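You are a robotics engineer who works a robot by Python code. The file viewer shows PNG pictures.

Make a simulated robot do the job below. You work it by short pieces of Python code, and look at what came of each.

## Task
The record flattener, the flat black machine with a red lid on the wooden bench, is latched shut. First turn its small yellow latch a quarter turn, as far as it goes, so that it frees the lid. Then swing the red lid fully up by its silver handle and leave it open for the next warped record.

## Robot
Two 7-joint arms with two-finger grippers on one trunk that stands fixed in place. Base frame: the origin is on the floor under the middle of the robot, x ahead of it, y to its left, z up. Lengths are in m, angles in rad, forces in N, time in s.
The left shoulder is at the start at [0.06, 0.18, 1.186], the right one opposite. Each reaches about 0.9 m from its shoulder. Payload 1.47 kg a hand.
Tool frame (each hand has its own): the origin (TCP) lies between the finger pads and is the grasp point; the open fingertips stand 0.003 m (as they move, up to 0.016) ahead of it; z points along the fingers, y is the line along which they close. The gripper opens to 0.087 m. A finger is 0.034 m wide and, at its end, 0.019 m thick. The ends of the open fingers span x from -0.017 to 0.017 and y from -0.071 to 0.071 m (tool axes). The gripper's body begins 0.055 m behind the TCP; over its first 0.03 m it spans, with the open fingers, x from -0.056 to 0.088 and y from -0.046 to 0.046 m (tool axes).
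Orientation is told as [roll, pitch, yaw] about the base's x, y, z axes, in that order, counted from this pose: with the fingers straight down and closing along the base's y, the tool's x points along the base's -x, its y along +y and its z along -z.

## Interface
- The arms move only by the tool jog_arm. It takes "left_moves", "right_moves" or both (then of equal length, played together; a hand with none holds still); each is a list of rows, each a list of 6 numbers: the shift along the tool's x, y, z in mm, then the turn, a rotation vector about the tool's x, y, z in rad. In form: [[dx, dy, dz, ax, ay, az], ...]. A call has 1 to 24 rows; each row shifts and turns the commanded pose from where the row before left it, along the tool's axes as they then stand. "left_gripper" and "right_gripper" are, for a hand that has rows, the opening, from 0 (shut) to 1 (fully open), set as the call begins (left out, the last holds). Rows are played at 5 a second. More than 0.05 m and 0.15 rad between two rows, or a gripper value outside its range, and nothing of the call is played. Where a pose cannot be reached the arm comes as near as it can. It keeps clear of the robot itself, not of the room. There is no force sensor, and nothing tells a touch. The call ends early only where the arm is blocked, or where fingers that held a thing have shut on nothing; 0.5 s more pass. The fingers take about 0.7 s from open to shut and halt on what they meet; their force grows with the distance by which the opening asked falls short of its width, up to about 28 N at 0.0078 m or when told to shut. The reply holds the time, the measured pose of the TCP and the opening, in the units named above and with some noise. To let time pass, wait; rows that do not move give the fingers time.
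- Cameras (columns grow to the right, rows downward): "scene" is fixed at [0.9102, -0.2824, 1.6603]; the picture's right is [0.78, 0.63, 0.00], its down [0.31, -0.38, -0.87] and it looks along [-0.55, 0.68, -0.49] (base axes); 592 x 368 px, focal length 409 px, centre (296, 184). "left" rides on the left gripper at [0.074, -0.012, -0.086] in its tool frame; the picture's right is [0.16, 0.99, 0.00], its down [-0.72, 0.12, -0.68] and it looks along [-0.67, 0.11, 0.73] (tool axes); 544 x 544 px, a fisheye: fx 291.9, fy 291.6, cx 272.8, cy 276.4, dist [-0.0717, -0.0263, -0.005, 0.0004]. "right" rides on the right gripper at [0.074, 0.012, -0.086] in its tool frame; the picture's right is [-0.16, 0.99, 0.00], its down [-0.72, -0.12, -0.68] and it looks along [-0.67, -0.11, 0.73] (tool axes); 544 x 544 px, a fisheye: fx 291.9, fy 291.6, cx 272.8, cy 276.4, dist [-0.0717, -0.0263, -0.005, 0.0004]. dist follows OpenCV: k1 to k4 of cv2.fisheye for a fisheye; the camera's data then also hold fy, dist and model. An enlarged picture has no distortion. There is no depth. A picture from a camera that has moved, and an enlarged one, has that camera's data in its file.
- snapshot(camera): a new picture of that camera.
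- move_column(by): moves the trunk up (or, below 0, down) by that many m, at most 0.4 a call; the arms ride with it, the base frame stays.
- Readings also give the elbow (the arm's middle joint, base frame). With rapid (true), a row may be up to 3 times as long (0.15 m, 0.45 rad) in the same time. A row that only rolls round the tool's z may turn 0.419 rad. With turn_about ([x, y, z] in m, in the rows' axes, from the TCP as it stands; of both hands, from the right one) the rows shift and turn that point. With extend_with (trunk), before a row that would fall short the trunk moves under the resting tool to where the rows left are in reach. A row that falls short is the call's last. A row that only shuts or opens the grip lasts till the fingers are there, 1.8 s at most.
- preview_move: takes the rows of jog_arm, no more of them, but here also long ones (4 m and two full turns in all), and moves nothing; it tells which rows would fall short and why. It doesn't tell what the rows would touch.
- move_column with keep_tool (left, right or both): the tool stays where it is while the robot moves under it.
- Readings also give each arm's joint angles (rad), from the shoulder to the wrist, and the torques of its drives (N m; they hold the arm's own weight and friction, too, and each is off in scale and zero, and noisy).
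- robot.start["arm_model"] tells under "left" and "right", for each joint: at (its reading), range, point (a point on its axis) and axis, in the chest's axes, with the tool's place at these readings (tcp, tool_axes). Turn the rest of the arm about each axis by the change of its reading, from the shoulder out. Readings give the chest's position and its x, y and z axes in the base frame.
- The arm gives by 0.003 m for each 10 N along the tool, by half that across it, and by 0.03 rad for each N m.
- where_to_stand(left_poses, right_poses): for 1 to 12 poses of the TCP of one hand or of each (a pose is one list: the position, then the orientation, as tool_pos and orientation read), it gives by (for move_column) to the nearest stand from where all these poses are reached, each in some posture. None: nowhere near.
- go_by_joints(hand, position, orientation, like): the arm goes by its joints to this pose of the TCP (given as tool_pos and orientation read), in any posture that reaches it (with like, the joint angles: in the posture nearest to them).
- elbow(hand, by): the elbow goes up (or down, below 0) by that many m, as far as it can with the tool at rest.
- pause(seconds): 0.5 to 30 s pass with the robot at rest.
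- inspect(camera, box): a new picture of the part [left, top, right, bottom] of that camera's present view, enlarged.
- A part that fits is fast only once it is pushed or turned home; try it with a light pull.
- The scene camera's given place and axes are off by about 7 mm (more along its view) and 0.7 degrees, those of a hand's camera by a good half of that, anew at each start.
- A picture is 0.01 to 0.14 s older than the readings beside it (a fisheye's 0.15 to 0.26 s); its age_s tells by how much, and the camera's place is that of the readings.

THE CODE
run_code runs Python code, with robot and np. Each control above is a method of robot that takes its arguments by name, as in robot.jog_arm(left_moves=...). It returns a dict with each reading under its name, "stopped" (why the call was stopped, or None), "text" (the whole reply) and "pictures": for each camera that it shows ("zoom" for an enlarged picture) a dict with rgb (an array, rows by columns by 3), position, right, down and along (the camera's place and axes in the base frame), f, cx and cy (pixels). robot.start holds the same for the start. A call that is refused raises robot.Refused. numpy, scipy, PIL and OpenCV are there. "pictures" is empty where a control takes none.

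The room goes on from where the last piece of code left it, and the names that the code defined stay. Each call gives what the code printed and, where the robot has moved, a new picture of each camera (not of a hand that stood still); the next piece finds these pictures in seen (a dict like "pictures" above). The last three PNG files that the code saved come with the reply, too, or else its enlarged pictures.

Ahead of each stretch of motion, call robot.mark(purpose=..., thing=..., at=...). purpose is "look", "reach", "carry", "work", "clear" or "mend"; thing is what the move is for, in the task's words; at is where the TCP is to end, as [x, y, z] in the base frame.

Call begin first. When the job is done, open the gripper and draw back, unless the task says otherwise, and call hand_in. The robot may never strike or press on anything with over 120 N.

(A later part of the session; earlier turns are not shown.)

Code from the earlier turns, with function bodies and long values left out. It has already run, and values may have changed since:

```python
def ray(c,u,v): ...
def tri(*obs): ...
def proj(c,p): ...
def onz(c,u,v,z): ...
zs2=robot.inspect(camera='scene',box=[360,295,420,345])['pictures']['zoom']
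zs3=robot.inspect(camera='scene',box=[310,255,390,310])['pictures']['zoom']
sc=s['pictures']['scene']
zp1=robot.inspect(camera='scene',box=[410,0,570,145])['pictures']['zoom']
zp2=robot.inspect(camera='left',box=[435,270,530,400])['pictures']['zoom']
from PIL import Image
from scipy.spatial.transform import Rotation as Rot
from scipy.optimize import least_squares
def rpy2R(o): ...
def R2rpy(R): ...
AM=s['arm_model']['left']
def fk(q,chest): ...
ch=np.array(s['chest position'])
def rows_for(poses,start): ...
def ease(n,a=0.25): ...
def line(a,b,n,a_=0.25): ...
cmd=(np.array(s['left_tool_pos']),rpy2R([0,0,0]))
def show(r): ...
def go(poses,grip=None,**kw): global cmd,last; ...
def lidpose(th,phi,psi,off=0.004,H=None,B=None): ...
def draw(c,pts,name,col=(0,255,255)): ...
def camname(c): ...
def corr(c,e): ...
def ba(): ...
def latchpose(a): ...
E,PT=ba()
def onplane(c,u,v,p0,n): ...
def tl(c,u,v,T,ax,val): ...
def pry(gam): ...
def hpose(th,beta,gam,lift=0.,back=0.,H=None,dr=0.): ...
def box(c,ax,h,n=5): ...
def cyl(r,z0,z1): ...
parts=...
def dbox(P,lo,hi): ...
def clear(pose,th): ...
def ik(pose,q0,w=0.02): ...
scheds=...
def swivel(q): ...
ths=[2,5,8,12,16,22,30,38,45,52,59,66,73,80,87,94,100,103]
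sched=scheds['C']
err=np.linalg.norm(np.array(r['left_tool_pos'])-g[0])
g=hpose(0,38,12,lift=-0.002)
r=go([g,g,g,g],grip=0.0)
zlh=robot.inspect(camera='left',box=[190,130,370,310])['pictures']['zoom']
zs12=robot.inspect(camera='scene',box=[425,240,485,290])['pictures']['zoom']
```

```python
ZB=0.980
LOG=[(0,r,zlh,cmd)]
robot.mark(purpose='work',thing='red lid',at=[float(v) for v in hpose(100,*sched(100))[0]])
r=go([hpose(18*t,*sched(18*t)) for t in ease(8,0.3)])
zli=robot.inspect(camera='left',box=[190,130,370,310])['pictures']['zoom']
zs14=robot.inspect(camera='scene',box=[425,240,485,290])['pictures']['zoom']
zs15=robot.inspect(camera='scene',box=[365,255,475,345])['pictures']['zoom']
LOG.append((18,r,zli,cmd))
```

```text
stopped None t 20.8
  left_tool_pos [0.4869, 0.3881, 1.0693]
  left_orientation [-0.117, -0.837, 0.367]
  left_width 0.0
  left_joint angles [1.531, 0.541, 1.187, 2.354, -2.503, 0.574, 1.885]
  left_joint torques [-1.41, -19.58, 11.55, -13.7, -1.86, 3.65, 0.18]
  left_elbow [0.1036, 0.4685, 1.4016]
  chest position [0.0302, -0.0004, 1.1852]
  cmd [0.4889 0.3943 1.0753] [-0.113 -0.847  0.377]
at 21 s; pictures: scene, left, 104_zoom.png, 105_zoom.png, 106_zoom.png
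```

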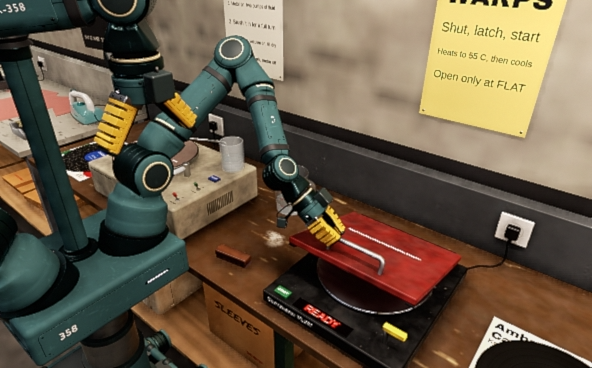

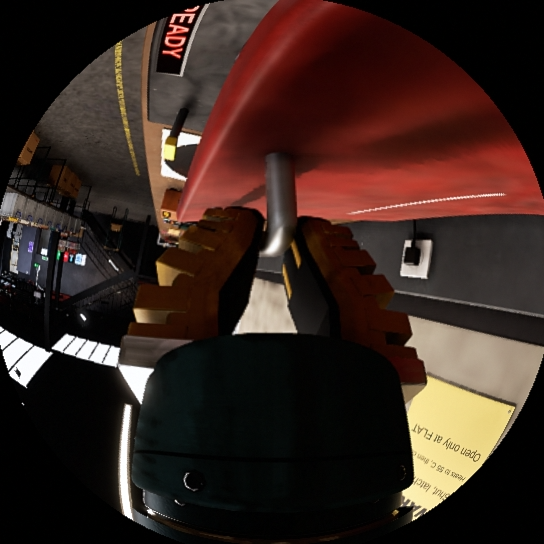

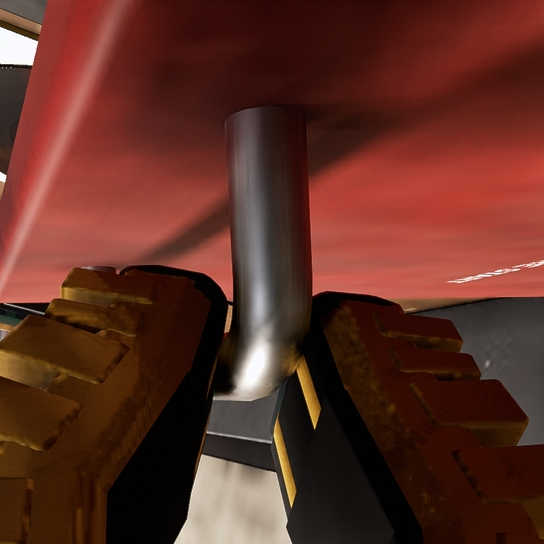

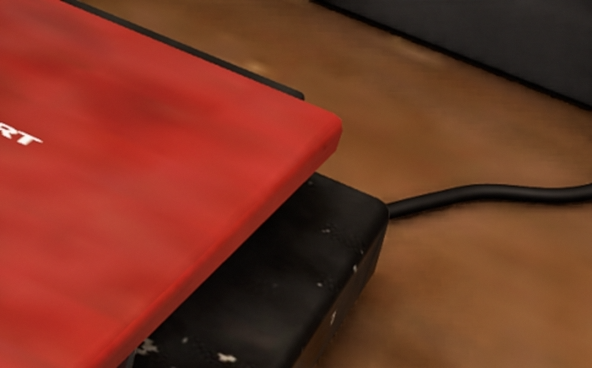

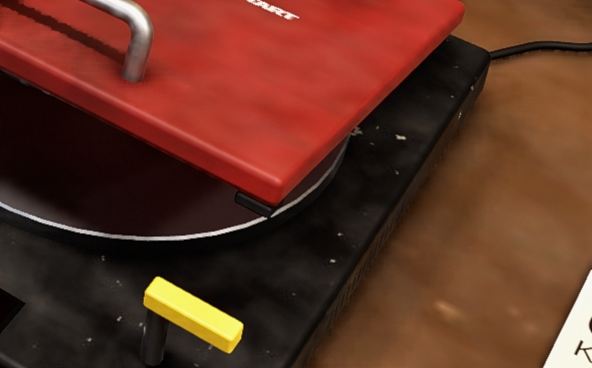

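```python
X=[1,0,0]
A=np.array([onplane(zs12,338,123,[.719,0,0],X),onplane(zs12,337,150,[.72,0,0],X),onplane(zs2,425,291,[.719,0,0],X),onplane(zs2,418,317,[.72,0,0],X),onplane(zs2,410,333,[.715,0,0],X),onplane(zs3,452,328,[.6205,0,0],X)])
B=np.array([onplane(zs14,341,119,[.719,0,0],X),onplane(zs14,337,148,[.72,0,0],X),onplane(zs15,281,183,[.719,0,0],X),onplane(zs15,277,206,[.72,0,0],X),onplane(zs15,269,217,[.715,0,0],X),onplane(zs15,133,75,[.6205,0,0],X)])
print(A.round(4));print(B.round(4))
def fithinge(pairs):
    def f(x):
        o=[]
        for i,(A,B) in enumerate(pairs):
            h=np.array([0,x[0],x[1]]);Rl=Rot.from_rotvec([-x[2+i],0,0]).as_matrix();o.append(((A-h)@Rl.T+h-B)[:,1:].ravel())
        return np.concatenate(o)
    o=least_squares(f,[.66,.93]+[.5]*len(pairs));print('hinge',o.x[:2].round(4),np.degrees(o.x[2:]).round(1),(o.fun*1000).round(1));return o.x
fithinge([(A,B)])
FREE=[([0.888,-0.375,0.475,1.504,-0.154,1.822,-0.478],[-1.19,-6.37,2.01,-7.27,-0.01,-0.03,-0.03]),
([0.435,0.97,0.473,1.126,-0.81,1.178,1.759],[-8.92,-23.39,6.62,-5.2,0.0,-0.13,0.02]),
([0.44,1.054,0.435,1.093,-0.824,1.112,1.751],[-8.5,-23.55,6.36,-5.24,-0.05,-0.14,-0.01]),
([0.511,1.058,0.688,1.07,-0.995,1.272,0.22],[-8.65,-23.29,7.74,-4.67,0.08,0.05,-0.06]),
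([1.213,0.574,0.826,2.419,-2.857,0.801,2.03],[-3.66,-14.45,6.75,-2.35,-0.53,0.45,-0.06]),
([1.361,0.838,0.965,2.393,-2.855,0.925,1.782],[-4.1,-14.79,8.19,-0.21,-0.82,0.38,0.03])]
def cpts(q):
    p,R,pts=fk(q,ch);return np.array([pts[3],pts[5],p,p+R[:,2]*0.008])
def jac(q):
    q=np.array(q,float);return np.stack([(cpts(q+np.eye(7)[i]*1e-5)-cpts(q))/1e-5 for i in range(7)],-1)
Wt=np.array([1,1,1,1,4,4,4])
Am=np.vstack([jac(q)[:3,2,:].T*Wt[:,None] for q,t in FREE]);bm=np.concatenate([np.array(t)*Wt for q,t in FREE])
mg=np.linalg.lstsq(Am,bm,rcond=None)[0];print(mg,(Am@mg-bm).std())
def force(r,th):
    J=jac(r['left_joint angles']);t=np.array(r['left_joint torques'])-J[:3,2,:].T@mg
    F=np.linalg.lstsq(J[3].T,t,rcond=None)[0];a=np.radians(th)
    print('force on lid',F.round(1),'along n',round(F@[0,np.sin(a),np.cos(a)],1),'outward',round(F@[0,-np.cos(a),np.sin(a)],1),'res',(t-J[3].T@F).round(2))
force(LOG[0][1],0);force(r,17)
```

```text
[[0.719  0.6585 0.9444]
 [0.72   0.6636 0.9289]
 [0.719  0.3378 0.9378]
 [0.72   0.3329 0.932 ]
 [0.715  0.3448 0.9098]
 [0.6205 0.363  0.9439]]
[[0.719  0.6618 0.9442]
 [0.72   0.6627 0.9304]
 [0.719  0.3493 1.0319]
 [0.72   0.3471 1.0182]
 [0.715  0.3544 1.0011]
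 [0.6205 0.3773 1.0278]]
hinge [0.6647 0.932 ] [16.1] [ 0.5  1.4  0.1 -1.1  3.  -3.7 -1.2  5.8 -3.1 -1.7  0.9 -0.6]
[27.23006021 18.41811216  6.67533177] 0.37387856450048146
force on lid [ 1.6 -1.   0.9] along n 0.9 outward 1.0 res [ 0.39  0.24  0.48 -0.06  0.4  -0.26  0.22]
force on lid [ 1.5 13.2 22.8] along n 25.6 outward -6.0 res [ 0.15  0.21  0.29 -0.03  0.48  0.17  0.18]
at 21 s; pictures: none, as the robot has not moved
```

```python
H=np.array([0,0.663,0.931])
g18=sched(18)[1]
sD=lambda th:(np.interp(th,[0,70,100],[38,38,8]),np.interp(th,[0,60,80],[g18,g18,30]))
ths=[21,24,27,30,33,36,39,42,46,50,55,60,65,70,75,80,85,90,95,100]
print(robot.preview_move(left_moves=rows_for([hpose(t,*sD(t)) for t in ths],cmd))['text'])
def ik_sw(pose,q0,sw):
    lo,hi=np.array(AM['range']).T
    def f(q):
        p,R,pts=fk(q,ch);u=pts[5]-pts[1];u/=np.linalg.norm(u);l=np.cross([0,0,1],u);l/=np.linalg.norm(l);v=np.cross(u,l);e=pts[3]-pts[1]
        return np.r_[(p-pose[0])*10,Rot.from_matrix(R.T@pose[1]).as_rotvec()*2,np.arctan2(e@l,e@v)-np.radians(sw)]
    return least_squares(f,np.clip(q0,lo+1e-4,hi-1e-4),bounds=(lo,hi)).x
qn=np.array(r['left_joint angles']);print(swivel(qn))
for sw in [swivel(qn),65,80]:
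    q=ik_sw(cmd,qn,sw);print('sw',sw,q.round(2),fk(q,ch)[2][3].round(3))
    for t in ths:
        q,e=ik(hpose(t,*sD(t)),q)
        if t in(24,30,36,42,50,60,80,100):print('  ',t,q.round(2),round(e,3),swivel(q))
print('const swivel 55');q=qn
for t in ths:
    q=ik_sw(hpose(t,*sD(t)),q,55)
    if t in(24,30,36,42,50,60,80,100):print('  ',t,q.round(2),fk(q,ch)[2][3].round(3))
for t in [70,75,80,85,90]:print(t,clear(hpose(t,38,g18),t))
```

```text
every row is in reach
47
sw 47 [ 1.55  0.54  1.21  2.35 -2.49  0.58  1.87] [0.1   0.47  1.405]
   24 [ 1.64  0.44  1.25  2.29 -2.39  0.35  1.88] 0.0 42
   30 [ 1.68  0.31  1.21  2.2  -2.29  0.09  1.89] 0.0 34
   36 [ 1.61  0.2   1.04  2.11 -2.31 -0.18  2.03] 0.0 27
   42 [ 1.57  0.18  0.93  2.   -2.41 -0.38  2.2 ] 0.0 25
   50 [ 1.54  0.22  0.85  1.83 -2.51 -0.6   2.37] 0.0 26
   60 [ 1.51  0.33  0.78  1.58 -2.59 -0.85  2.55] 0.0 29
   80 [ 1.39  0.53  0.65  1.14 -2.67 -1.1   2.96] 0.0 32
   100 [ 0.78  0.73 -0.79  0.92 -1.57 -1.43  3.  ] 0.247 -24
sw 65 [ 1.66  0.81  1.44  2.35 -2.32  0.79  1.52] [0.074 0.518 1.325]
   24 [ 1.75  0.74  1.51  2.29 -2.11  0.62  1.43] 0.0 62
   30 [ 1.83  0.68  1.56  2.2  -1.8   0.46  1.22] 0.0 59
   36 [ 1.88  0.77  1.67  2.11 -1.45  0.53  0.89] 0.0 67
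   42 [ 1.88  0.89  1.76  2.   -1.25  0.66  0.69] 0.0 76
   50 [ 1.85  0.99  1.83  1.83 -1.07  0.82  0.54] 0.0 85
   60 [ 1.78  1.07  1.88  1.58 -0.91  1.01  0.43] 0.0 94
   80 [ 1.65  1.07  1.84  1.14 -0.79  1.21  0.48] 0.0 97
   100 [ 1.48  1.11  1.77  0.67 -0.74  1.25  0.67] 0.0 101
sw 80 [ 1.68  1.05  1.57  2.35 -2.27  0.97  1.31] [0.064 0.54  1.249]
   24 [ 1.74  1.02  1.66  2.29 -2.06  0.88  1.21] 0.0 80
   30 [ 1.79  1.01  1.74  2.2  -1.83  0.82  1.07] 0.0 82
   36 [ 1.82  1.05  1.81  2.11 -1.61  0.82  0.91] 0.0 86
   42 [ 1.82  1.09  1.88  2.   -1.43  0.88  0.77] 0.0 91
   50 [ 1.79  1.15  1.94  1.83 -1.25  0.99  0.63] 0.0 98
   60 [ 1.73  1.2   2.    1.58 -1.08  1.13  0.51] 0.0 105
   80 [ 1.61  1.16  1.98  1.14 -0.97  1.29  0.55] 0.0 108
   100 [ 1.46  1.16  1.94  0.67 -0.93  1.3   0.71] 0.0 111
const swivel 55
   24 [ 1.73  0.63  1.44  2.29 -2.17  0.52  1.55] [0.062 0.487 1.384]
   30 [ 1.83  0.61  1.52  2.2  -1.8   0.39  1.25] [0.043 0.481 1.393]
   36 [ 1.89  0.6   1.57  2.11 -1.28  0.34  0.8 ] [0.031 0.476 1.398]
   42 [ 1.92  0.59  1.57  2.   -0.76  0.39  0.35] [0.026 0.474 1.4  ]
   50 [ 1.91  0.59  1.53  1.83 -0.34  0.54  0.01] [0.027 0.476 1.398]
   60 [ 1.82  0.62  1.41  1.58 -0.08  0.77 -0.14] [0.042 0.484 1.388]
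   80 [1.62 0.69 1.18 1.14 0.01 1.05 0.07] [0.083 0.502 1.356]
   100 [1.42 0.87 0.98 0.66 0.11 1.17 0.4 ] [0.135 0.521 1.295]
70 {'fin': 12, 'body': 43, 'box': 91, 'cam': 14, 'wrist': 104, 'wall': 131, 'd': 0.604, 'd_up': 0.595}
75 {'fin': 12, 'body': 43, 'box': 91, 'cam': 14, 'wrist': 104, 'wall': 95, 'd': 0.633, 'd_up': 0.625}
80 {'fin': 12, 'body': 43, 'box': 91, 'cam': 14, 'wrist': 104, 'wall': 59, 'd': 0.662, 'd_up': 0.654}
85 {'fin': 12, 'body': 43, 'box': 91, 'cam': 14, 'wrist': 104, 'wall': 25, 'd': 0.69, 'd_up': 0.683}
90 {'fin': 12, 'body': 43, 'box': 91, 'cam': 14, 'wrist': 104, 'wall': -9, 'd': 0.717, 'd_up': 0.712}
at 21 s; pictures: scene
```

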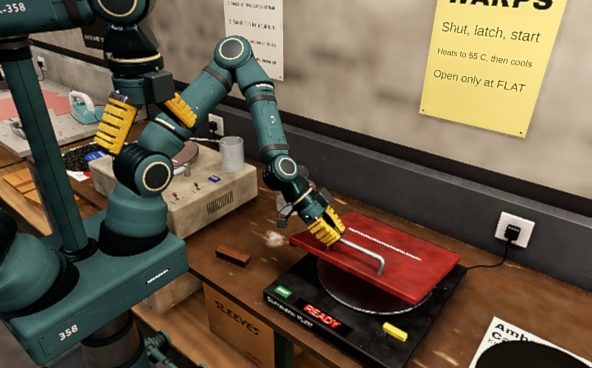

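```python
def swing(t0,t1,n,sf,a=0.3,**kw):
    global r
    r=go([hpose(t0+(t1-t0)*t,*sf(t0+(t1-t0)*t)) for t in ease(n,a)],**kw)
    z=robot.inspect(camera='left',box=[190,130,370,310])['pictures']['zoom']
    LOG.append((t1,r,z,cmd));force(r,t1-1.5);print('swivel',swivel(np.array(r['left_joint angles'])))
    return z
z=swing(18,29,5,sD)
zs16=robot.inspect(camera='scene',box=[365,225,475,315])['pictures']['zoom']
```

```text
stopped None t 22.2
  left_tool_pos [0.4873, 0.4163, 1.1176]
  left_orientation [-0.366, -0.751, 0.54]
  left_width 0.0
  left_joint angles [1.679, 0.337, 1.227, 2.231, -2.286, 0.129, 1.869]
  left_joint torques [0.49, -16.14, 6.18, -17.0, -0.33, 3.12, 0.06]
  left_elbow [0.0799, 0.4233, 1.4608]
  chest position [0.03, -0.0008, 1.1853]
  cmd [0.4889 0.4254 1.1228] [-0.36  -0.76   0.555]
force on lid [ 1.  16.2 18.9] along n 24.2 outward -5.6 res [-0.04 -0.02  0.02  0.03  0.2   0.17  0.06]
swivel 36
at 22 s; pictures: scene, left, 111_zoom.png, 112_zoom.png
```

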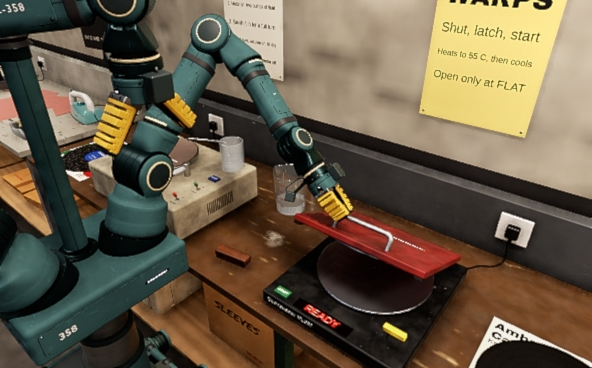

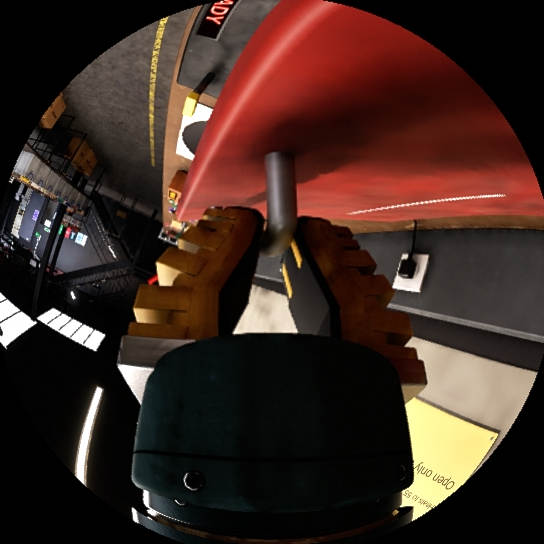

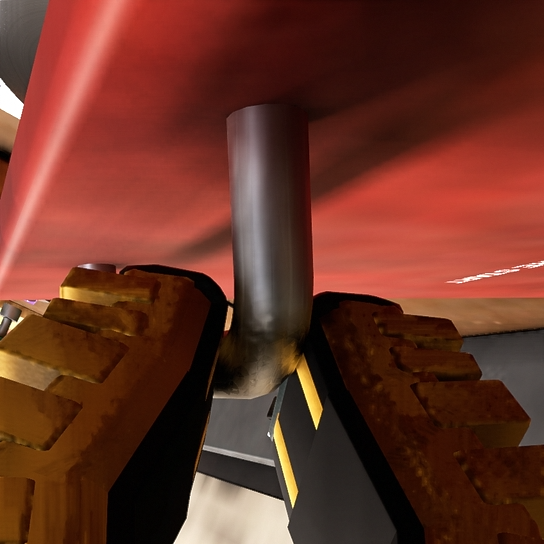

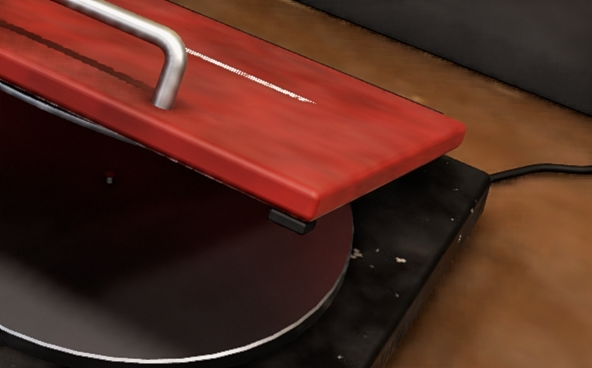

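```python
ths=[30,31.5,33,35,37,39,42,46,50,55,60,65,70,75,80,85,90,95,100,103]
pv=robot.preview_move(left_moves=rows_for([hpose(t,*sD(t)) for t in ths],cmd));print(pv['text'],[k for k in pv])
qn=np.array(r['left_joint angles'])
for sw in [swivel(qn),50,58]:
    q=ik_sw(cmd,qn,sw);print('sw',sw,q.round(2),fk(q,ch)[2][3].round(3))
    for t in ths:
        q,e=ik(hpose(t,*sD(t)),q)
        if t in(35,42,50,60,80,100):print('  ',t,q.round(2),round(e,3),swivel(q),fk(q,ch)[2][3].round(3))
# probe which wrist branch the preview takes: roll room left at 60 deg
base=rows_for([hpose(t,*sD(t)) for t in ths[:11]],cmd)
for sg in (1,-1):
    print(sg,robot.preview_move(left_moves=base+[[0,0,0,0,0,sg*0.3]]*12)['text'][:260])
print('cyl top',tri((sc,231,141),(sc,231,141.001))[0] if 0 else onplane(sc,231,141,[0,0.6,0],[0,1,0]),onplane(sc,257,196,[0,0,.861],[0,0,1]),onplane(sc,291,168,[0,.65,0],[0,1,0]))
```

```text
every row is in reach ['stopped', 'text', 'every row is in reach', 'pictures']
sw 36 [ 1.69  0.33  1.23  2.22 -2.29  0.13  1.88] [0.08  0.422 1.46 ]
   35 [ 1.62  0.21  1.05  2.12 -2.27 -0.14  1.97] 0.0 28 [0.088 0.389 1.484]
   42 [ 1.55  0.18  0.91  2.   -2.4  -0.38  2.18] 0.0 25 [0.091 0.383 1.489]
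   50 [ 1.53  0.22  0.83  1.83 -2.5  -0.6   2.36] 0.0 25 [0.092 0.396 1.479]
   60 [ 1.49  0.33  0.77  1.58 -2.58 -0.86  2.54] 0.0 28 [0.097 0.426 1.454]
   80 [ 1.39  0.53  0.63  1.14 -2.66 -1.11  2.95] 0.0 31 [0.12  0.471 1.399]
   100 [ 0.78  0.73 -0.79  0.92 -1.57 -1.43  3.  ] 0.247 -24 [0.229 0.457 1.354]
sw 50 [ 1.8   0.54  1.45  2.22 -1.9   0.33  1.38] [0.053 0.468 1.411]
   35 [ 1.88  0.62  1.57  2.12 -1.39  0.37  0.89] 0.0 56 [0.031 0.481 1.392]
   42 [ 1.9   0.81  1.71  2.   -1.15  0.58  0.64] 0.0 70 [0.012 0.509 1.338]
   50 [ 1.87  0.93  1.79  1.83 -0.98  0.77  0.49] 0.0 81 [0.011 0.524 1.298]
   60 [ 1.8   1.02  1.83  1.58 -0.83  0.97  0.38] 0.0 89 [0.027 0.535 1.267]
   80 [ 1.66  1.03  1.78  1.14 -0.72  1.18  0.45] 0.0 93 [0.07  0.537 1.261]
   100 [ 1.48  1.09  1.7   0.67 -0.67  1.24  0.65] 0.0 97 [0.126 0.535 1.242]
sw 58 [ 1.82  0.66  1.54  2.22 -1.86  0.46  1.28] [0.042 0.49  1.379]
   35 [ 1.88  0.71  1.63  2.12 -1.47  0.46  0.93] 0.0 63 [0.024 0.496 1.365]
   42 [ 1.89  0.86  1.74  2.   -1.22  0.63  0.68] 0.0 74 [0.011 0.516 1.321]
   50 [ 1.85  0.97  1.82  1.83 -1.04  0.8   0.53] 0.0 84 [0.012 0.528 1.285]
   60 [ 1.78  1.06  1.86  1.58 -0.88  1.    0.41] 0.0 92 [0.029 0.537 1.256]
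   80 [ 1.65  1.06  1.82  1.14 -0.77  1.2   0.47] 0.0 96 [0.071 0.539 1.253]
   100 [ 1.48  1.1   1.75  0.67 -0.72  1.25  0.66] 0.0 99 [0.127 0.535 1.238]
1 every row is in reach
-1 every row is in reach
cyl top [-0.09201367  0.6         1.07494453] [-0.01562971  0.63744749  0.861     ] [0.13823147 0.65       1.02416798]
at 22 s; pictures: scene
```

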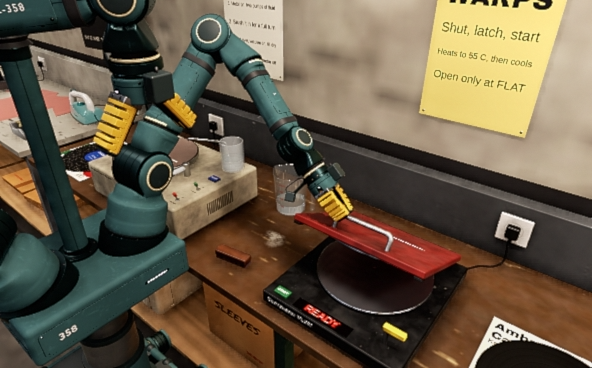

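```python
r=robot.elbow(hand='left',by=-0.05);show(r)
if not r['stopped'] and r['left_joint angles'][5]>0.25:
    z=swing(29,52,10,sD)
zs17=robot.inspect(camera='scene',box=[380,170,500,290])['pictures']['zoom']
```

```text
stopped None t 23.3
  left_tool_pos [0.4883, 0.4186, 1.119]
  left_orientation [-0.363, -0.753, 0.54]
  left_width 0.0011
  left_joint angles [1.794, 0.545, 1.457, 2.229, -1.885, 0.337, 1.363]
  left_joint torques [1.9, -14.2, 9.18, -16.7, -1.53, 1.27, 0.12]
  left_elbow [0.0549, 0.4703, 1.4072]
  chest position [0.0297, -0.0006, 1.1849]
  cmd [0.4889 0.4254 1.1228] [-0.36  -0.76   0.555]
stopped None t 25.7
  left_tool_pos [0.4879, 0.5077, 1.2018]
  left_orientation [-0.75, -0.504, 0.772]
  left_width 0.0013
  left_joint angles [1.866, 0.909, 1.772, 1.798, -0.876, 0.771, 0.422]
  left_joint torques [6.04, -15.72, 9.03, -14.03, -2.72, -3.26, 0.01]
  left_elbow [0.0124, 0.5211, 1.3048]
  chest position [0.0298, -0.0022, 1.1851]
  cmd [0.4889 0.5192 1.2004] [-0.75  -0.507  0.79 ]
force on lid [ 2.4 23.2  3.4] along n 20.1 outward -12.2 res [ 0.16 -0.37 -0.13  0.23 -0.16 -0.43  0.01]
swivel 79
at 26 s; pictures: scene, left, 120_zoom.png, 121_zoom.png
```

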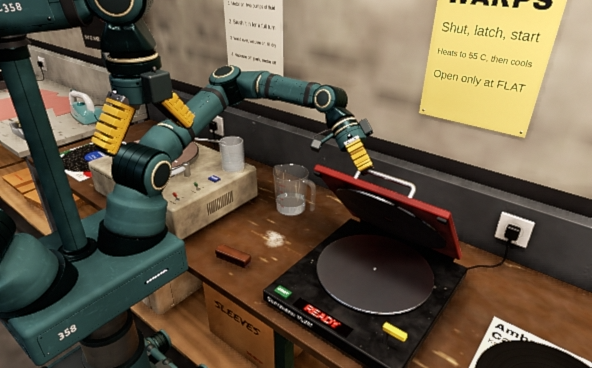

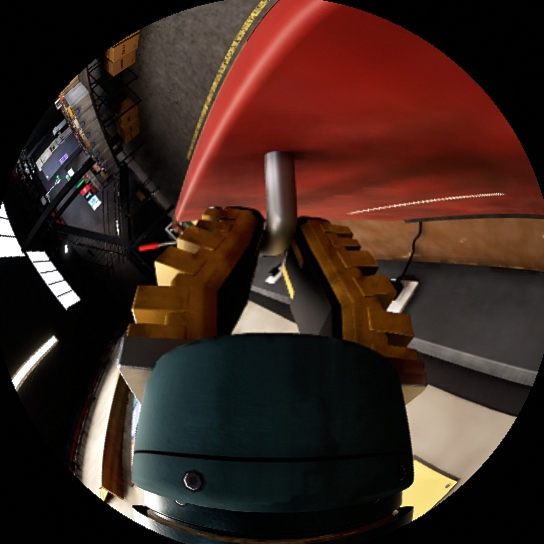

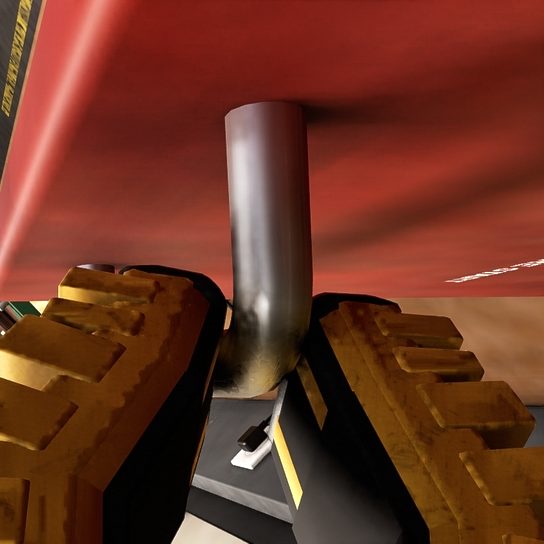

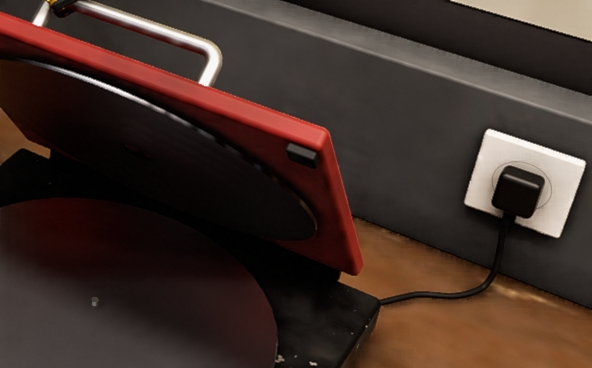

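```python
zs18=robot.inspect(camera='scene',box=[425,240,485,290])['pictures']['zoom']
print('back',onplane(zs17,357,275,[.72,0,0],X).round(4),onplane(zs17,362,266,[.72,0,0],X).round(4))
print('front',onplane(zs17,327,130,[.719,0,0],X).round(4),onplane(zs17,321,146,[.719,0,0],X).round(4))
print('27: back',onplane(zs16,465,126,[.719,0,0],X).round(4),onplane(zs16,462,144,[.72,0,0],X).round(4),'front',onplane(zs16,319,198,[.719,0,0],X).round(4),onplane(zs16,312,221,[.719,0,0],X).round(4))
for (t,rr,zz,c),uv in zip(LOG,[(273,145),(265,120),(268,117),(265,115)]):
    P=onplane(zz,*uv,[.4795,0,0],X);T=(np.array(rr['left_tool_pos']),rpy2R(rr['left_orientation']))
    print(t,'foot',P.round(4),'tool',(T[1].T@(P-T[0])).round(4),[round(np.hypot(P[1]-a,P[2]-b),4) for a,b in[(.663,.931),(.663,.936),(.667,.934)]])
Image.fromarray(np.vstack([np.hstack([zs12['rgb'][60:240,240:420],zs14['rgb'][60:240,240:420],zs18['rgb'][60:240,240:420]])])).resize((1080,360),Image.LANCZOS).save('a.png')
```

```text
back [0.72   0.6532 0.9383] [0.72   0.6637 0.9415]
front [0.719  0.4537 1.1937] [0.719  0.448  1.1839]
27: back [0.719  0.6633 0.9445] [0.72   0.6635 0.9296] front [0.719  0.3749 1.0854] [0.719  0.3713 1.0728]
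0 foot [0.4795 0.364  0.9439] tool [ 0.0381 -0.0032  0.017 ] [np.float64(0.2992), np.float64(0.2991), np.float64(0.3031)]
18 foot [0.4795 0.3772 1.0262] tool [ 0.0393 -0.0051  0.0216] [np.float64(0.3013), np.float64(0.2997), np.float64(0.3041)]
29 foot [0.4795 0.3974 1.0779] tool [ 0.0391 -0.005   0.021 ] [np.float64(0.3035), np.float64(0.3011), np.float64(0.3056)]
52 foot [0.4795 0.4738 1.1717] tool [ 0.0405 -0.0053  0.0214] [np.float64(0.3062), np.float64(0.3023), np.float64(0.3063)]
at 26 s; pictures: a.png
```

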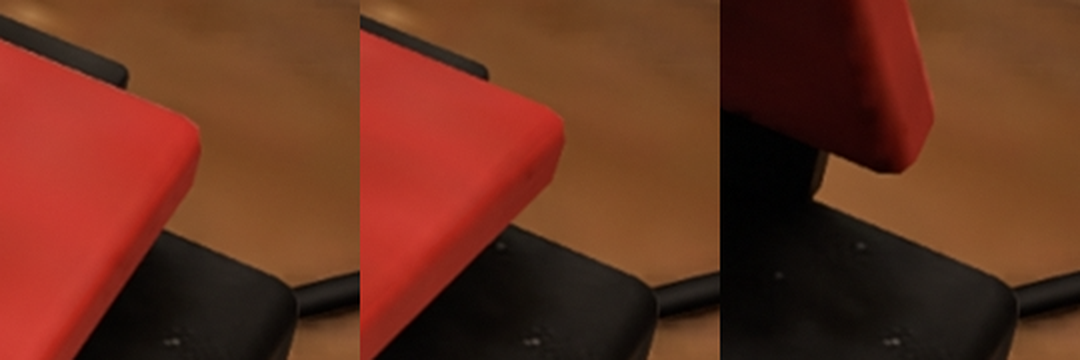

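```python
H=np.array([0,0.665,0.9375]);XP=0.4955;YB=0.364;ZB=0.982;CP=np.array([0.0004,0.0,0.011])
def hpose(th,beta,gam,lift=0.,back=0.,dr=0.):
    b,g=np.radians([beta,gam])
    x=np.array([-np.sin(b),0,-np.cos(b)]);z=np.cos(g)*np.array([np.cos(b),0,-np.sin(b)])+np.sin(g)*np.array([0,1.,0])
    R=np.c_[x,np.cross(z,x),z]
    p=np.array([XP,YB-dr,ZB+lift])-R@(CP+[0,-pry(gam)/2,back])
    Rl=Rot.from_rotvec([-np.radians(th),0,0]).as_matrix()
    return H+Rl@(p-H),Rl@R
print(hpose(49.55,38,g18)[0],r['left_tool_pos'],hpose(52,38,g18)[0],cmd[0])
sE=lambda th:(np.interp(th,[0,64,80,100],[38,38,26,6]),np.interp(th,[0,58,78],[g18,g18,29]))
ths=[55,60,65,70,75,80,85,90,95,100,103,105]
for t in ths:print(t,np.round(sE(t)),clear(hpose(t,*sE(t)),t))
print(robot.preview_move(left_moves=rows_for([hpose(t,*sE(t)) for t in ths],cmd))['text'])
```

```text
[0.48726493 0.50712244 1.20196701] [0.4879, 0.5077, 1.2018] [0.48726493 0.51857207 1.20847414] [0.48894109 0.51922539 1.20040135]
55 [38. 21.] {'fin': 18, 'body': 48, 'box': 97, 'cam': 20, 'wrist': 110, 'wall': 241, 'd': 0.517, 'd_up': 0.506}
60 [38. 22.] {'fin': 18, 'body': 48, 'box': 97, 'cam': 19, 'wrist': 110, 'wall': 206, 'd': 0.546, 'd_up': 0.535}
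65 [37. 24.] {'fin': 17, 'body': 47, 'box': 96, 'cam': 17, 'wrist': 108, 'wall': 176, 'd': 0.573, 'd_up': 0.561}
70 [34. 26.] {'fin': 17, 'body': 42, 'box': 94, 'cam': 10, 'wrist': 101, 'wall': 153, 'd': 0.59, 'd_up': 0.579}
75 [30. 28.] {'fin': 17, 'body': 37, 'box': 91, 'cam': 8, 'wrist': 94, 'wall': 130, 'd': 0.608, 'd_up': 0.597}
80 [26. 29.] {'fin': 17, 'body': 33, 'box': 89, 'cam': 9, 'wrist': 88, 'wall': 106, 'd': 0.626, 'd_up': 0.616}
85 [21. 29.] {'fin': 17, 'body': 27, 'box': 86, 'cam': 9, 'wrist': 80, 'wall': 85, 'd': 0.64, 'd_up': 0.631}
90 [16. 29.] {'fin': 18, 'body': 21, 'box': 83, 'cam': 9, 'wrist': 72, 'wall': 66, 'd': 0.654, 'd_up': 0.646}
95 [11. 29.] {'fin': 19, 'body': 16, 'box': 79, 'cam': 10, 'wrist': 65, 'wall': 48, 'd': 0.668, 'd_up': 0.66}
100 [ 6. 29.] {'fin': 20, 'body': 10, 'box': 75, 'cam': 12, 'wrist': 60, 'wall': 31, 'd': 0.682, 'd_up': 0.675}
103 [ 6. 29.] {'fin': 20, 'body': 10, 'box': 75, 'cam': 12, 'wrist': 60, 'wall': 10, 'd': 0.699, 'd_up': 0.692}
105 [ 6. 29.] {'fin': 20, 'body': 10, 'box': 75, 'cam': 12, 'wrist': 60, 'wall': -3, 'd': 0.709, 'd_up': 0.703}
left hand would fall short: row 12 (row 12: the arm is stretched; short by 0.006 m and 0.017 rad; no clear posture reaches the last pose from here; it does with the tool turned by [0.244, 0.087, 0.454] rad about the base axes; with extend_with the robot looks for a place from which the rows are in reach)
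at 26 s; pictures: scene
```

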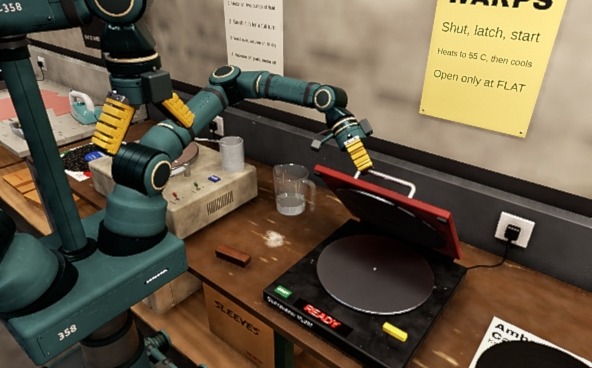

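```python
robot.mark(purpose='work',thing='red lid',at=[float(v) for v in hpose(100,*sE(100))[0]])
z=swing(52,76,10,sE)
zs19=robot.inspect(camera='scene',box=[320,90,520,215])['pictures']['zoom']
```

```text
stopped None t 28.2
  left_tool_pos [0.487, 0.633, 1.2461]
  left_orientation [-0.955, -0.22, 1.03]
  left_width 0.0019
  left_joint angles [1.719, 0.991, 1.773, 1.265, -0.674, 1.098, 0.419]
  left_joint torques [2.84, -20.58, 10.33, -8.11, -0.91, -3.29, 0.24]
  left_elbow [0.0507, 0.5367, 1.2762]
  chest position [0.0301, -0.002, 1.186]
  cmd [0.4862 0.64   1.2447] [-0.958 -0.213  1.052]
force on lid [ 1.4 15.6  3. ] along n 15.9 outward -1.3 res [ 0.15  0.31  0.26  0.2   0.06 -0.31  0.24]
swivel 89
at 28 s; pictures: scene, left, 127_zoom.png, 128_zoom.png
```

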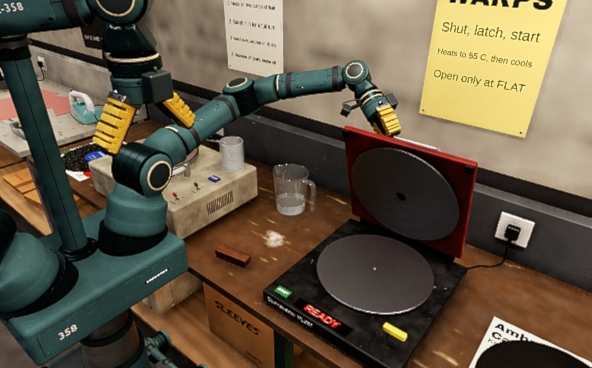

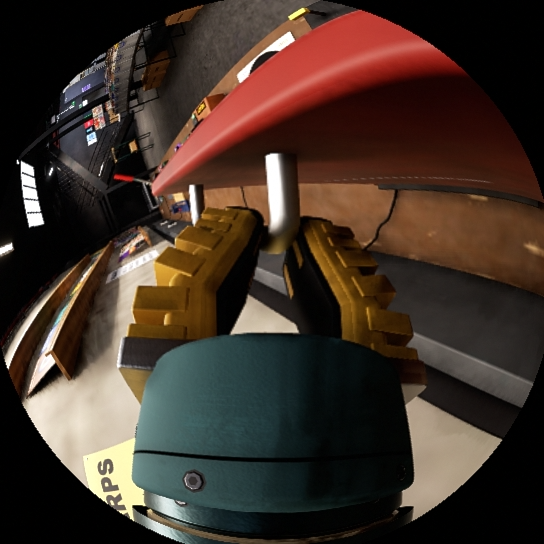

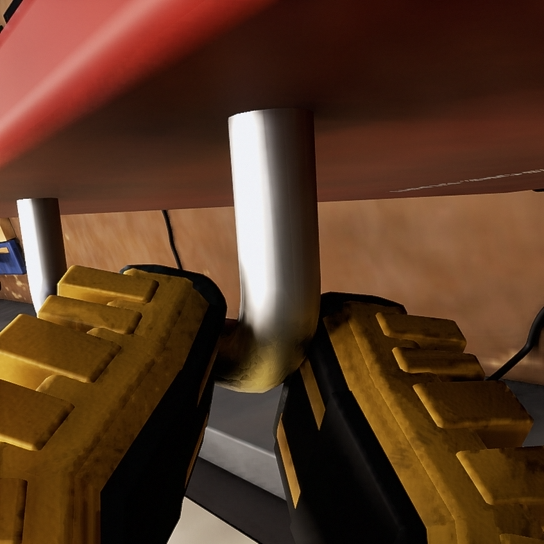

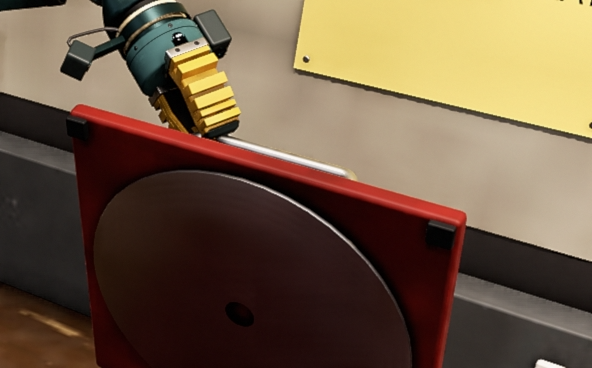

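```python
def gripstate(z,uv,rr):
    P=onplane(z,*uv,[.4795,0,0],X);T=(np.array(rr['left_tool_pos']),rpy2R(rr['left_orientation']))
    th=np.degrees(np.arctan2(P[2]-H[2],H[1]-P[1]))-1.22;a=np.radians(th)
    C=T[1].T@(P+0.0385*np.array([0,np.sin(a),np.cos(a)])-T[0]);d=T[1].T@np.array(X);s_=(0.011-C[2])/d[2]
    print('lid',round(th,1),'radius',round(np.hypot(*(P-H)[1:]),4),'corner',C.round(4),'ridge',(C+s_*d).round(4),'s',round(s_,4),clear(T,th))
def lidang(c,u,v):
    P=onplane(c,u,v,[.719,0,0],X);print('scene lid',P.round(4),round(np.degrees(np.arctan2(P[2]-H[2],H[1]-P[1]))-0.7,1),round(np.hypot(*(P-H)[1:]),4))
gripstate(LOG[3][2],(265,115),LOG[3][1]);gripstate(z,(271,114),r);lidang(zs17,327,130);lidang(zs19,466,214)
```

```text
lid 49.5 radius 0.3024 corner [ 0.0106  0.0019 -0.0017] ridge [-0.0004 -0.0029  0.011 ] s 0.0175 {'fin': 19, 'body': 51, 'box': 99, 'cam': 23, 'wrist': 113, 'wall': 271, 'd': 0.493, 'd_up': 0.482}
lid 74.2 radius 0.3034 corner [ 0.0108  0.0033 -0.001 ] ridge [ 0.0029 -0.003   0.011 ] s 0.0157 {'fin': 20, 'body': 41, 'box': 95, 'cam': 11, 'wrist': 99, 'wall': 130, 'd': 0.609, 'd_up': 0.598}
scene lid [0.719  0.4537 1.1937] 49.8 0.3321
scene lid [0.719  0.5841 1.2557] 75.0 0.3284
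at 28 s; pictures: none, as the robot has not moved
```

```python
CC=np.array([0.0108,0.0033,-0.001])
def hpose(th,beta,gam,lift=0.,back=0.,dr=0.0015):
    b,g=np.radians([beta,gam])
    x=np.array([-np.sin(b),0,-np.cos(b)]);z=np.cos(g)*np.array([np.cos(b),0,-np.sin(b)])+np.sin(g)*np.array([0,1.,0])
    R=np.c_[x,np.cross(z,x),z]
    p=np.array([0.4795,YB-dr,ZB+lift])-R@(CC+[0,0,back])
    Rl=Rot.from_rotvec([-np.radians(th),0,0]).as_matrix()
    return H+Rl@(p-H),Rl@R
sF=lambda th:(np.interp(th,[76,90,96,101,104],[29,20,14,8,4]),np.interp(th,[76,85],[28.2,29]))
print(hpose(76,*sF(76))[0],cmd[0],hpose(74.2,*sF(76))[0],r['left_tool_pos'])
for t in [80,85,90,96,101,104]:print(t,clear(hpose(t,*sF(t)),t))
z=swing(76,86,5,sF)
zs20=robot.inspect(camera='scene',box=[320,80,520,205])['pictures']['zoom']
```

```text
[0.48687065 0.6424247  1.24614229] [0.48623509 0.64003375 1.24469673] [0.48687065 0.63274115 1.24528088] [0.487, 0.633, 1.2461]
80 {'fin': 20, 'body': 37, 'box': 93, 'cam': 9, 'wrist': 91, 'wall': 101, 'd': 0.631, 'd_up': 0.621}
85 {'fin': 21, 'body': 34, 'box': 92, 'cam': 10, 'wrist': 86, 'wall': 74, 'd': 0.651, 'd_up': 0.642}
90 {'fin': 23, 'body': 31, 'box': 91, 'cam': 10, 'wrist': 82, 'wall': 47, 'd': 0.671, 'd_up': 0.663}
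96 {'fin': 25, 'body': 26, 'box': 89, 'cam': 10, 'wrist': 73, 'wall': 23, 'd': 0.689, 'd_up': 0.681}
101 {'fin': 28, 'body': 21, 'box': 85, 'cam': 10, 'wrist': 66, 'wall': 8, 'd': 0.7, 'd_up': 0.693}
104 {'fin': 30, 'body': 18, 'box': 82, 'cam': 11, 'wrist': 62, 'wall': 1, 'd': 0.706, 'd_up': 0.7}
stopped None t 29.6
  left_tool_pos [0.4868, 0.6904, 1.2479]
  left_orientation [-1.041, -0.073, 1.152]
  left_width 0.0036
  left_joint angles [1.611, 1.019, 1.723, 0.974, -0.602, 1.21, 0.438]
  left_joint torques [0.05, -22.06, 9.2, -4.98, -0.25, -3.47, 0.51]
  left_elbow [0.0846, 0.5336, 1.2654]
  chest position [0.0301, -0.0018, 1.186]
  cmd [0.4859 0.6971 1.2454] [-1.038 -0.064  1.176]
force on lid [ 5.8 13.4  0.4] along n 13.3 outward -0.9 res [ 0.25  0.7   0.8   0.27  0.12 -0.34  0.51]
swivel 92
at 30 s; pictures: scene, left, 131_zoom.png, 132_zoom.png
```

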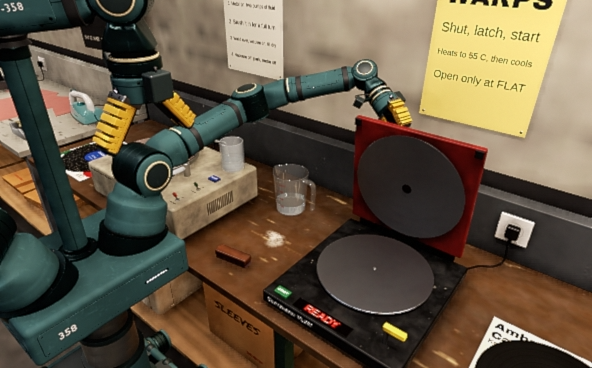

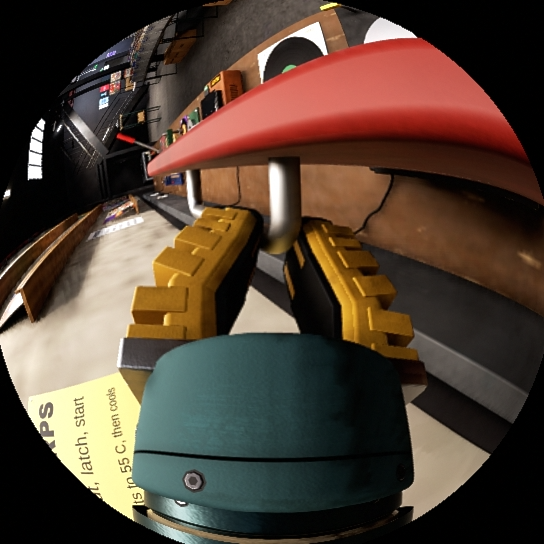

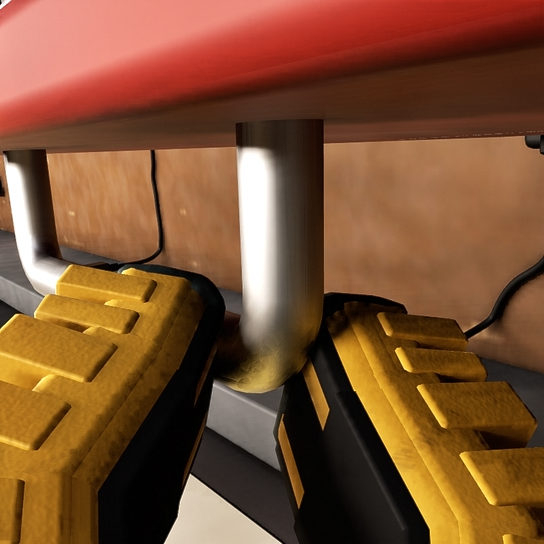

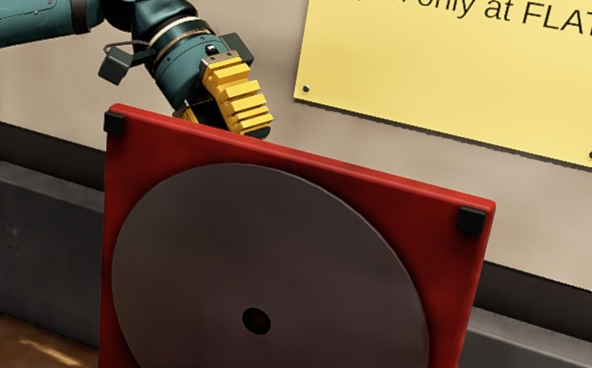

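```python
gripstate(z,(279,122),r);lidang(zs20,496,203)
parts['wrist']=np.array([0,0,-0.1924])+0.055*Rot.random(600,random_state=0).apply([0,0,1])
z=swing(86,94,5,sF)
zs21=robot.inspect(camera='scene',box=[330,80,530,205])['pictures']['zoom']
```

```text
lid 85.1 radius 0.3046 corner [ 0.0092  0.0041 -0.0022] ridge [ 0.0026 -0.003   0.011 ] s 0.0164 {'fin': 20, 'body': 34, 'box': 92, 'cam': 12, 'wrist': 87, 'wall': 71, 'd': 0.653, 'd_up': 0.644}
scene lid [0.719  0.6487 1.2653] 86.5 0.3282
stopped None t 31.0
  left_tool_pos [0.4847, 0.7364, 1.2403]
  left_orientation [-1.092, 0.056, 1.272]
  left_width 0.0043
  left_joint angles [1.506, 1.044, 1.672, 0.717, -0.564, 1.279, 0.482]
  left_joint torques [-0.77, -23.2, 6.29, -3.11, -0.21, -2.69, 0.49]
  left_elbow [0.1187, 0.5375, 1.2556]
  chest position [0.03, -0.0017, 1.186]
  cmd [0.4849 0.7403 1.2379] [-1.084  0.067  1.291]
force on lid [ 5.1 11.2 -2.4] along n 11.3 outward -1.9 res [ 0.08  0.05  0.09  0.12  0.02 -0.11  0.49]
swivel 93
at 31 s; pictures: scene, left, 135_zoom.png, 136_zoom.png
```

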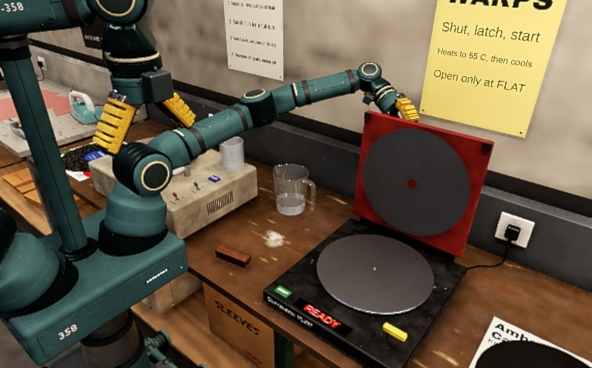

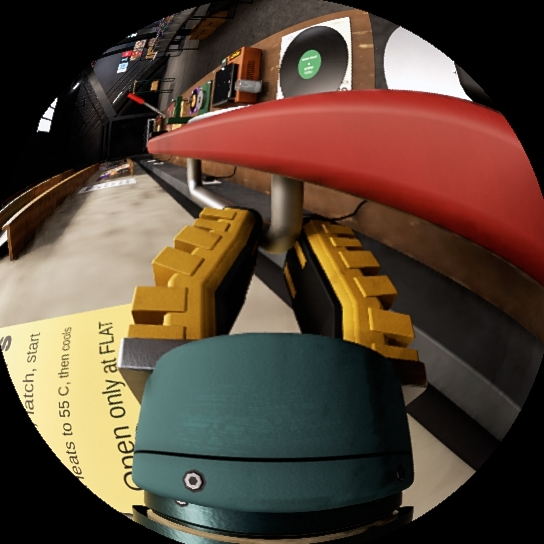

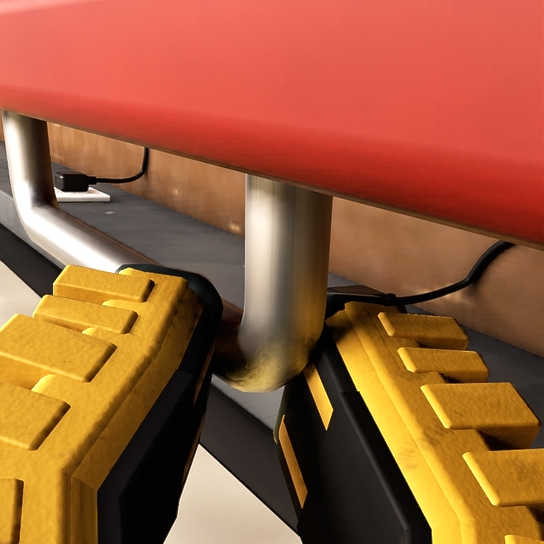

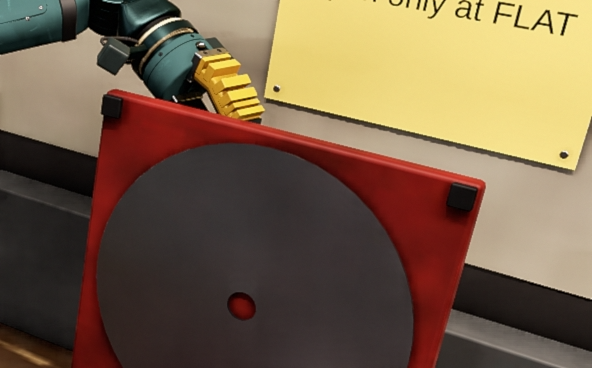

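```python
lidang(zs21,485,182)
sG=lambda th:(np.interp(th,[94,101,106,111],[16,5,-2,-9]),29.)
ths=[96,98,101,103,106,108,111]
for t in ths:
    ps_=hpose(t,*sG(t));print(t,clear(ps_,t),{k:round((ps_[0]+v@ps_[1].T)[:,1].max(),3) for k,v in parts.items() if k in('box','wrist')})
print(robot.preview_move(left_moves=rows_for([hpose(t,*sG(t)) for t in ths],cmd))['text'])
zp3=robot.inspect(camera='left',box=[20,295,140,440])['pictures']['zoom']
```

```text
scene lid [0.719 0.695 1.267] 94.5 0.3309
96 {'fin': 26, 'body': 25, 'box': 88, 'cam': 10, 'wrist': 70, 'wall': 34, 'd': 0.685, 'd_up': 0.678} {'box': np.float64(0.831), 'wrist': np.float64(0.853)}
98 {'fin': 28, 'body': 22, 'box': 86, 'cam': 10, 'wrist': 65, 'wall': 29, 'd': 0.688, 'd_up': 0.681} {'box': np.float64(0.84), 'wrist': np.float64(0.858)}
101 {'fin': 30, 'body': 18, 'box': 83, 'cam': 11, 'wrist': 59, 'wall': 23, 'd': 0.692, 'd_up': 0.685} {'box': np.float64(0.852), 'wrist': np.float64(0.864)}
103 {'fin': 31, 'body': 16, 'box': 81, 'cam': 12, 'wrist': 55, 'wall': 18, 'd': 0.696, 'd_up': 0.689} {'box': np.float64(0.86), 'wrist': np.float64(0.869)}
106 {'fin': 30, 'body': 11, 'box': 76, 'cam': 13, 'wrist': 50, 'wall': 10, 'd': 0.702, 'd_up': 0.696} {'box': np.float64(0.872), 'wrist': np.float64(0.877)}
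108 {'fin': 26, 'body': 7, 'box': 71, 'cam': 14, 'wrist': 47, 'wall': 5, 'd': 0.706, 'd_up': 0.7} {'box': np.float64(0.88), 'wrist': np.float64(0.882)}
111 {'fin': 20, 'body': 2, 'box': 64, 'cam': 16, 'wrist': 43, 'wall': -3, 'd': 0.712, 'd_up': 0.707} {'box': np.float64(0.89), 'wrist': np.float64(0.89)}
left hand would fall short: row 6, 7 (row 6: the arm is stretched; short by 0.005 m and 0.017 rad; no clear posture reaches the last pose from here; it does with the tool turned by [0.244, 0.209, 0.419] rad about the base axes; with extend_with the robot looks for a place from which the rows are in reach)
at 31 s; pictures: scene, 139_zoom.png
```

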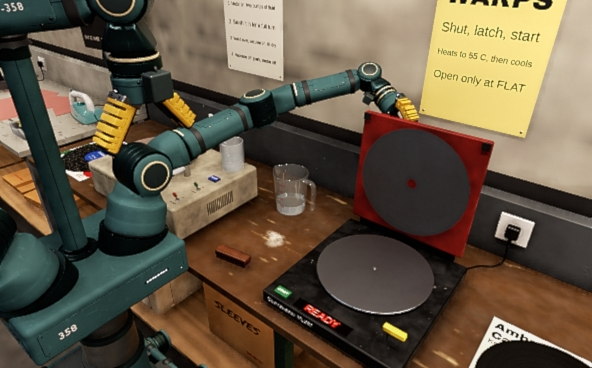

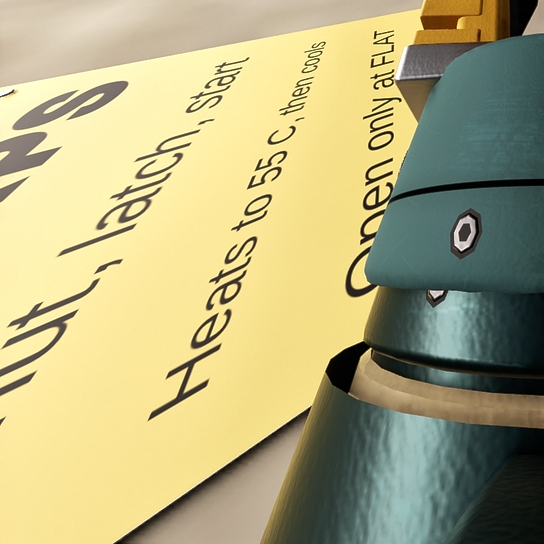

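```python
print('wall',tri((corr(zp3,E),178,382),(corr(zp2,E),357,119)),tri((corr(zp3,E),178,382),(corr(zp1,E),206,130)))
def fn_(r,th):
    J=jac(r['left_joint angles']);t=np.array(r['left_joint torques'])-J[:3,2,:].T@mg
    F=np.linalg.lstsq(J[3].T,t,rcond=None)[0];a=np.radians(th);n=np.array([0,np.sin(a),np.cos(a)])
    return F@n,(cmd[0]-np.array(r['left_tool_pos']))@n
for t in [96.5,99,101.5]:
    r=go([hpose(t-1.25,*sG(t-1.25)),hpose(t,*sG(t))]);thc=t
    F,lag=fn_(r,t);print('==',t,round(F,1),round(lag,4))
    if F>16 or lag>0.009 or r['stopped']: break
z=robot.inspect(camera='left',box=[190,130,370,310])['pictures']['zoom']
zs22=robot.inspect(camera='scene',box=[330,80,530,205])['pictures']['zoom']
```

```text
wall (array([0.481 , 0.8894, 1.4107]), [0.0023, 0.0023]) (array([0.4835, 0.889 , 1.4109]), [0.0003, 0.0003])
stopped None t 31.7
  left_tool_pos [0.4831, 0.7416, 1.2387]
  left_orientation [-1.1, 0.103, 1.326]
  left_width 0.0051
  left_joint angles [1.499, 1.047, 1.656, 0.695, -0.555, 1.262, 0.531]
  left_joint torques [2.46, -23.62, 6.42, -7.15, -0.95, -5.75, 0.46]
  left_elbow [0.1204, 0.5343, 1.2516]
  chest position [0.0281, -0.0048, 1.186]
  cmd [0.4842 0.7537 1.2343] [-1.088  0.111  1.359]
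== 96.5 25.3 0.0125
at 32 s; pictures: scene, right, left, 142_zoom.png, 143_zoom.png
```

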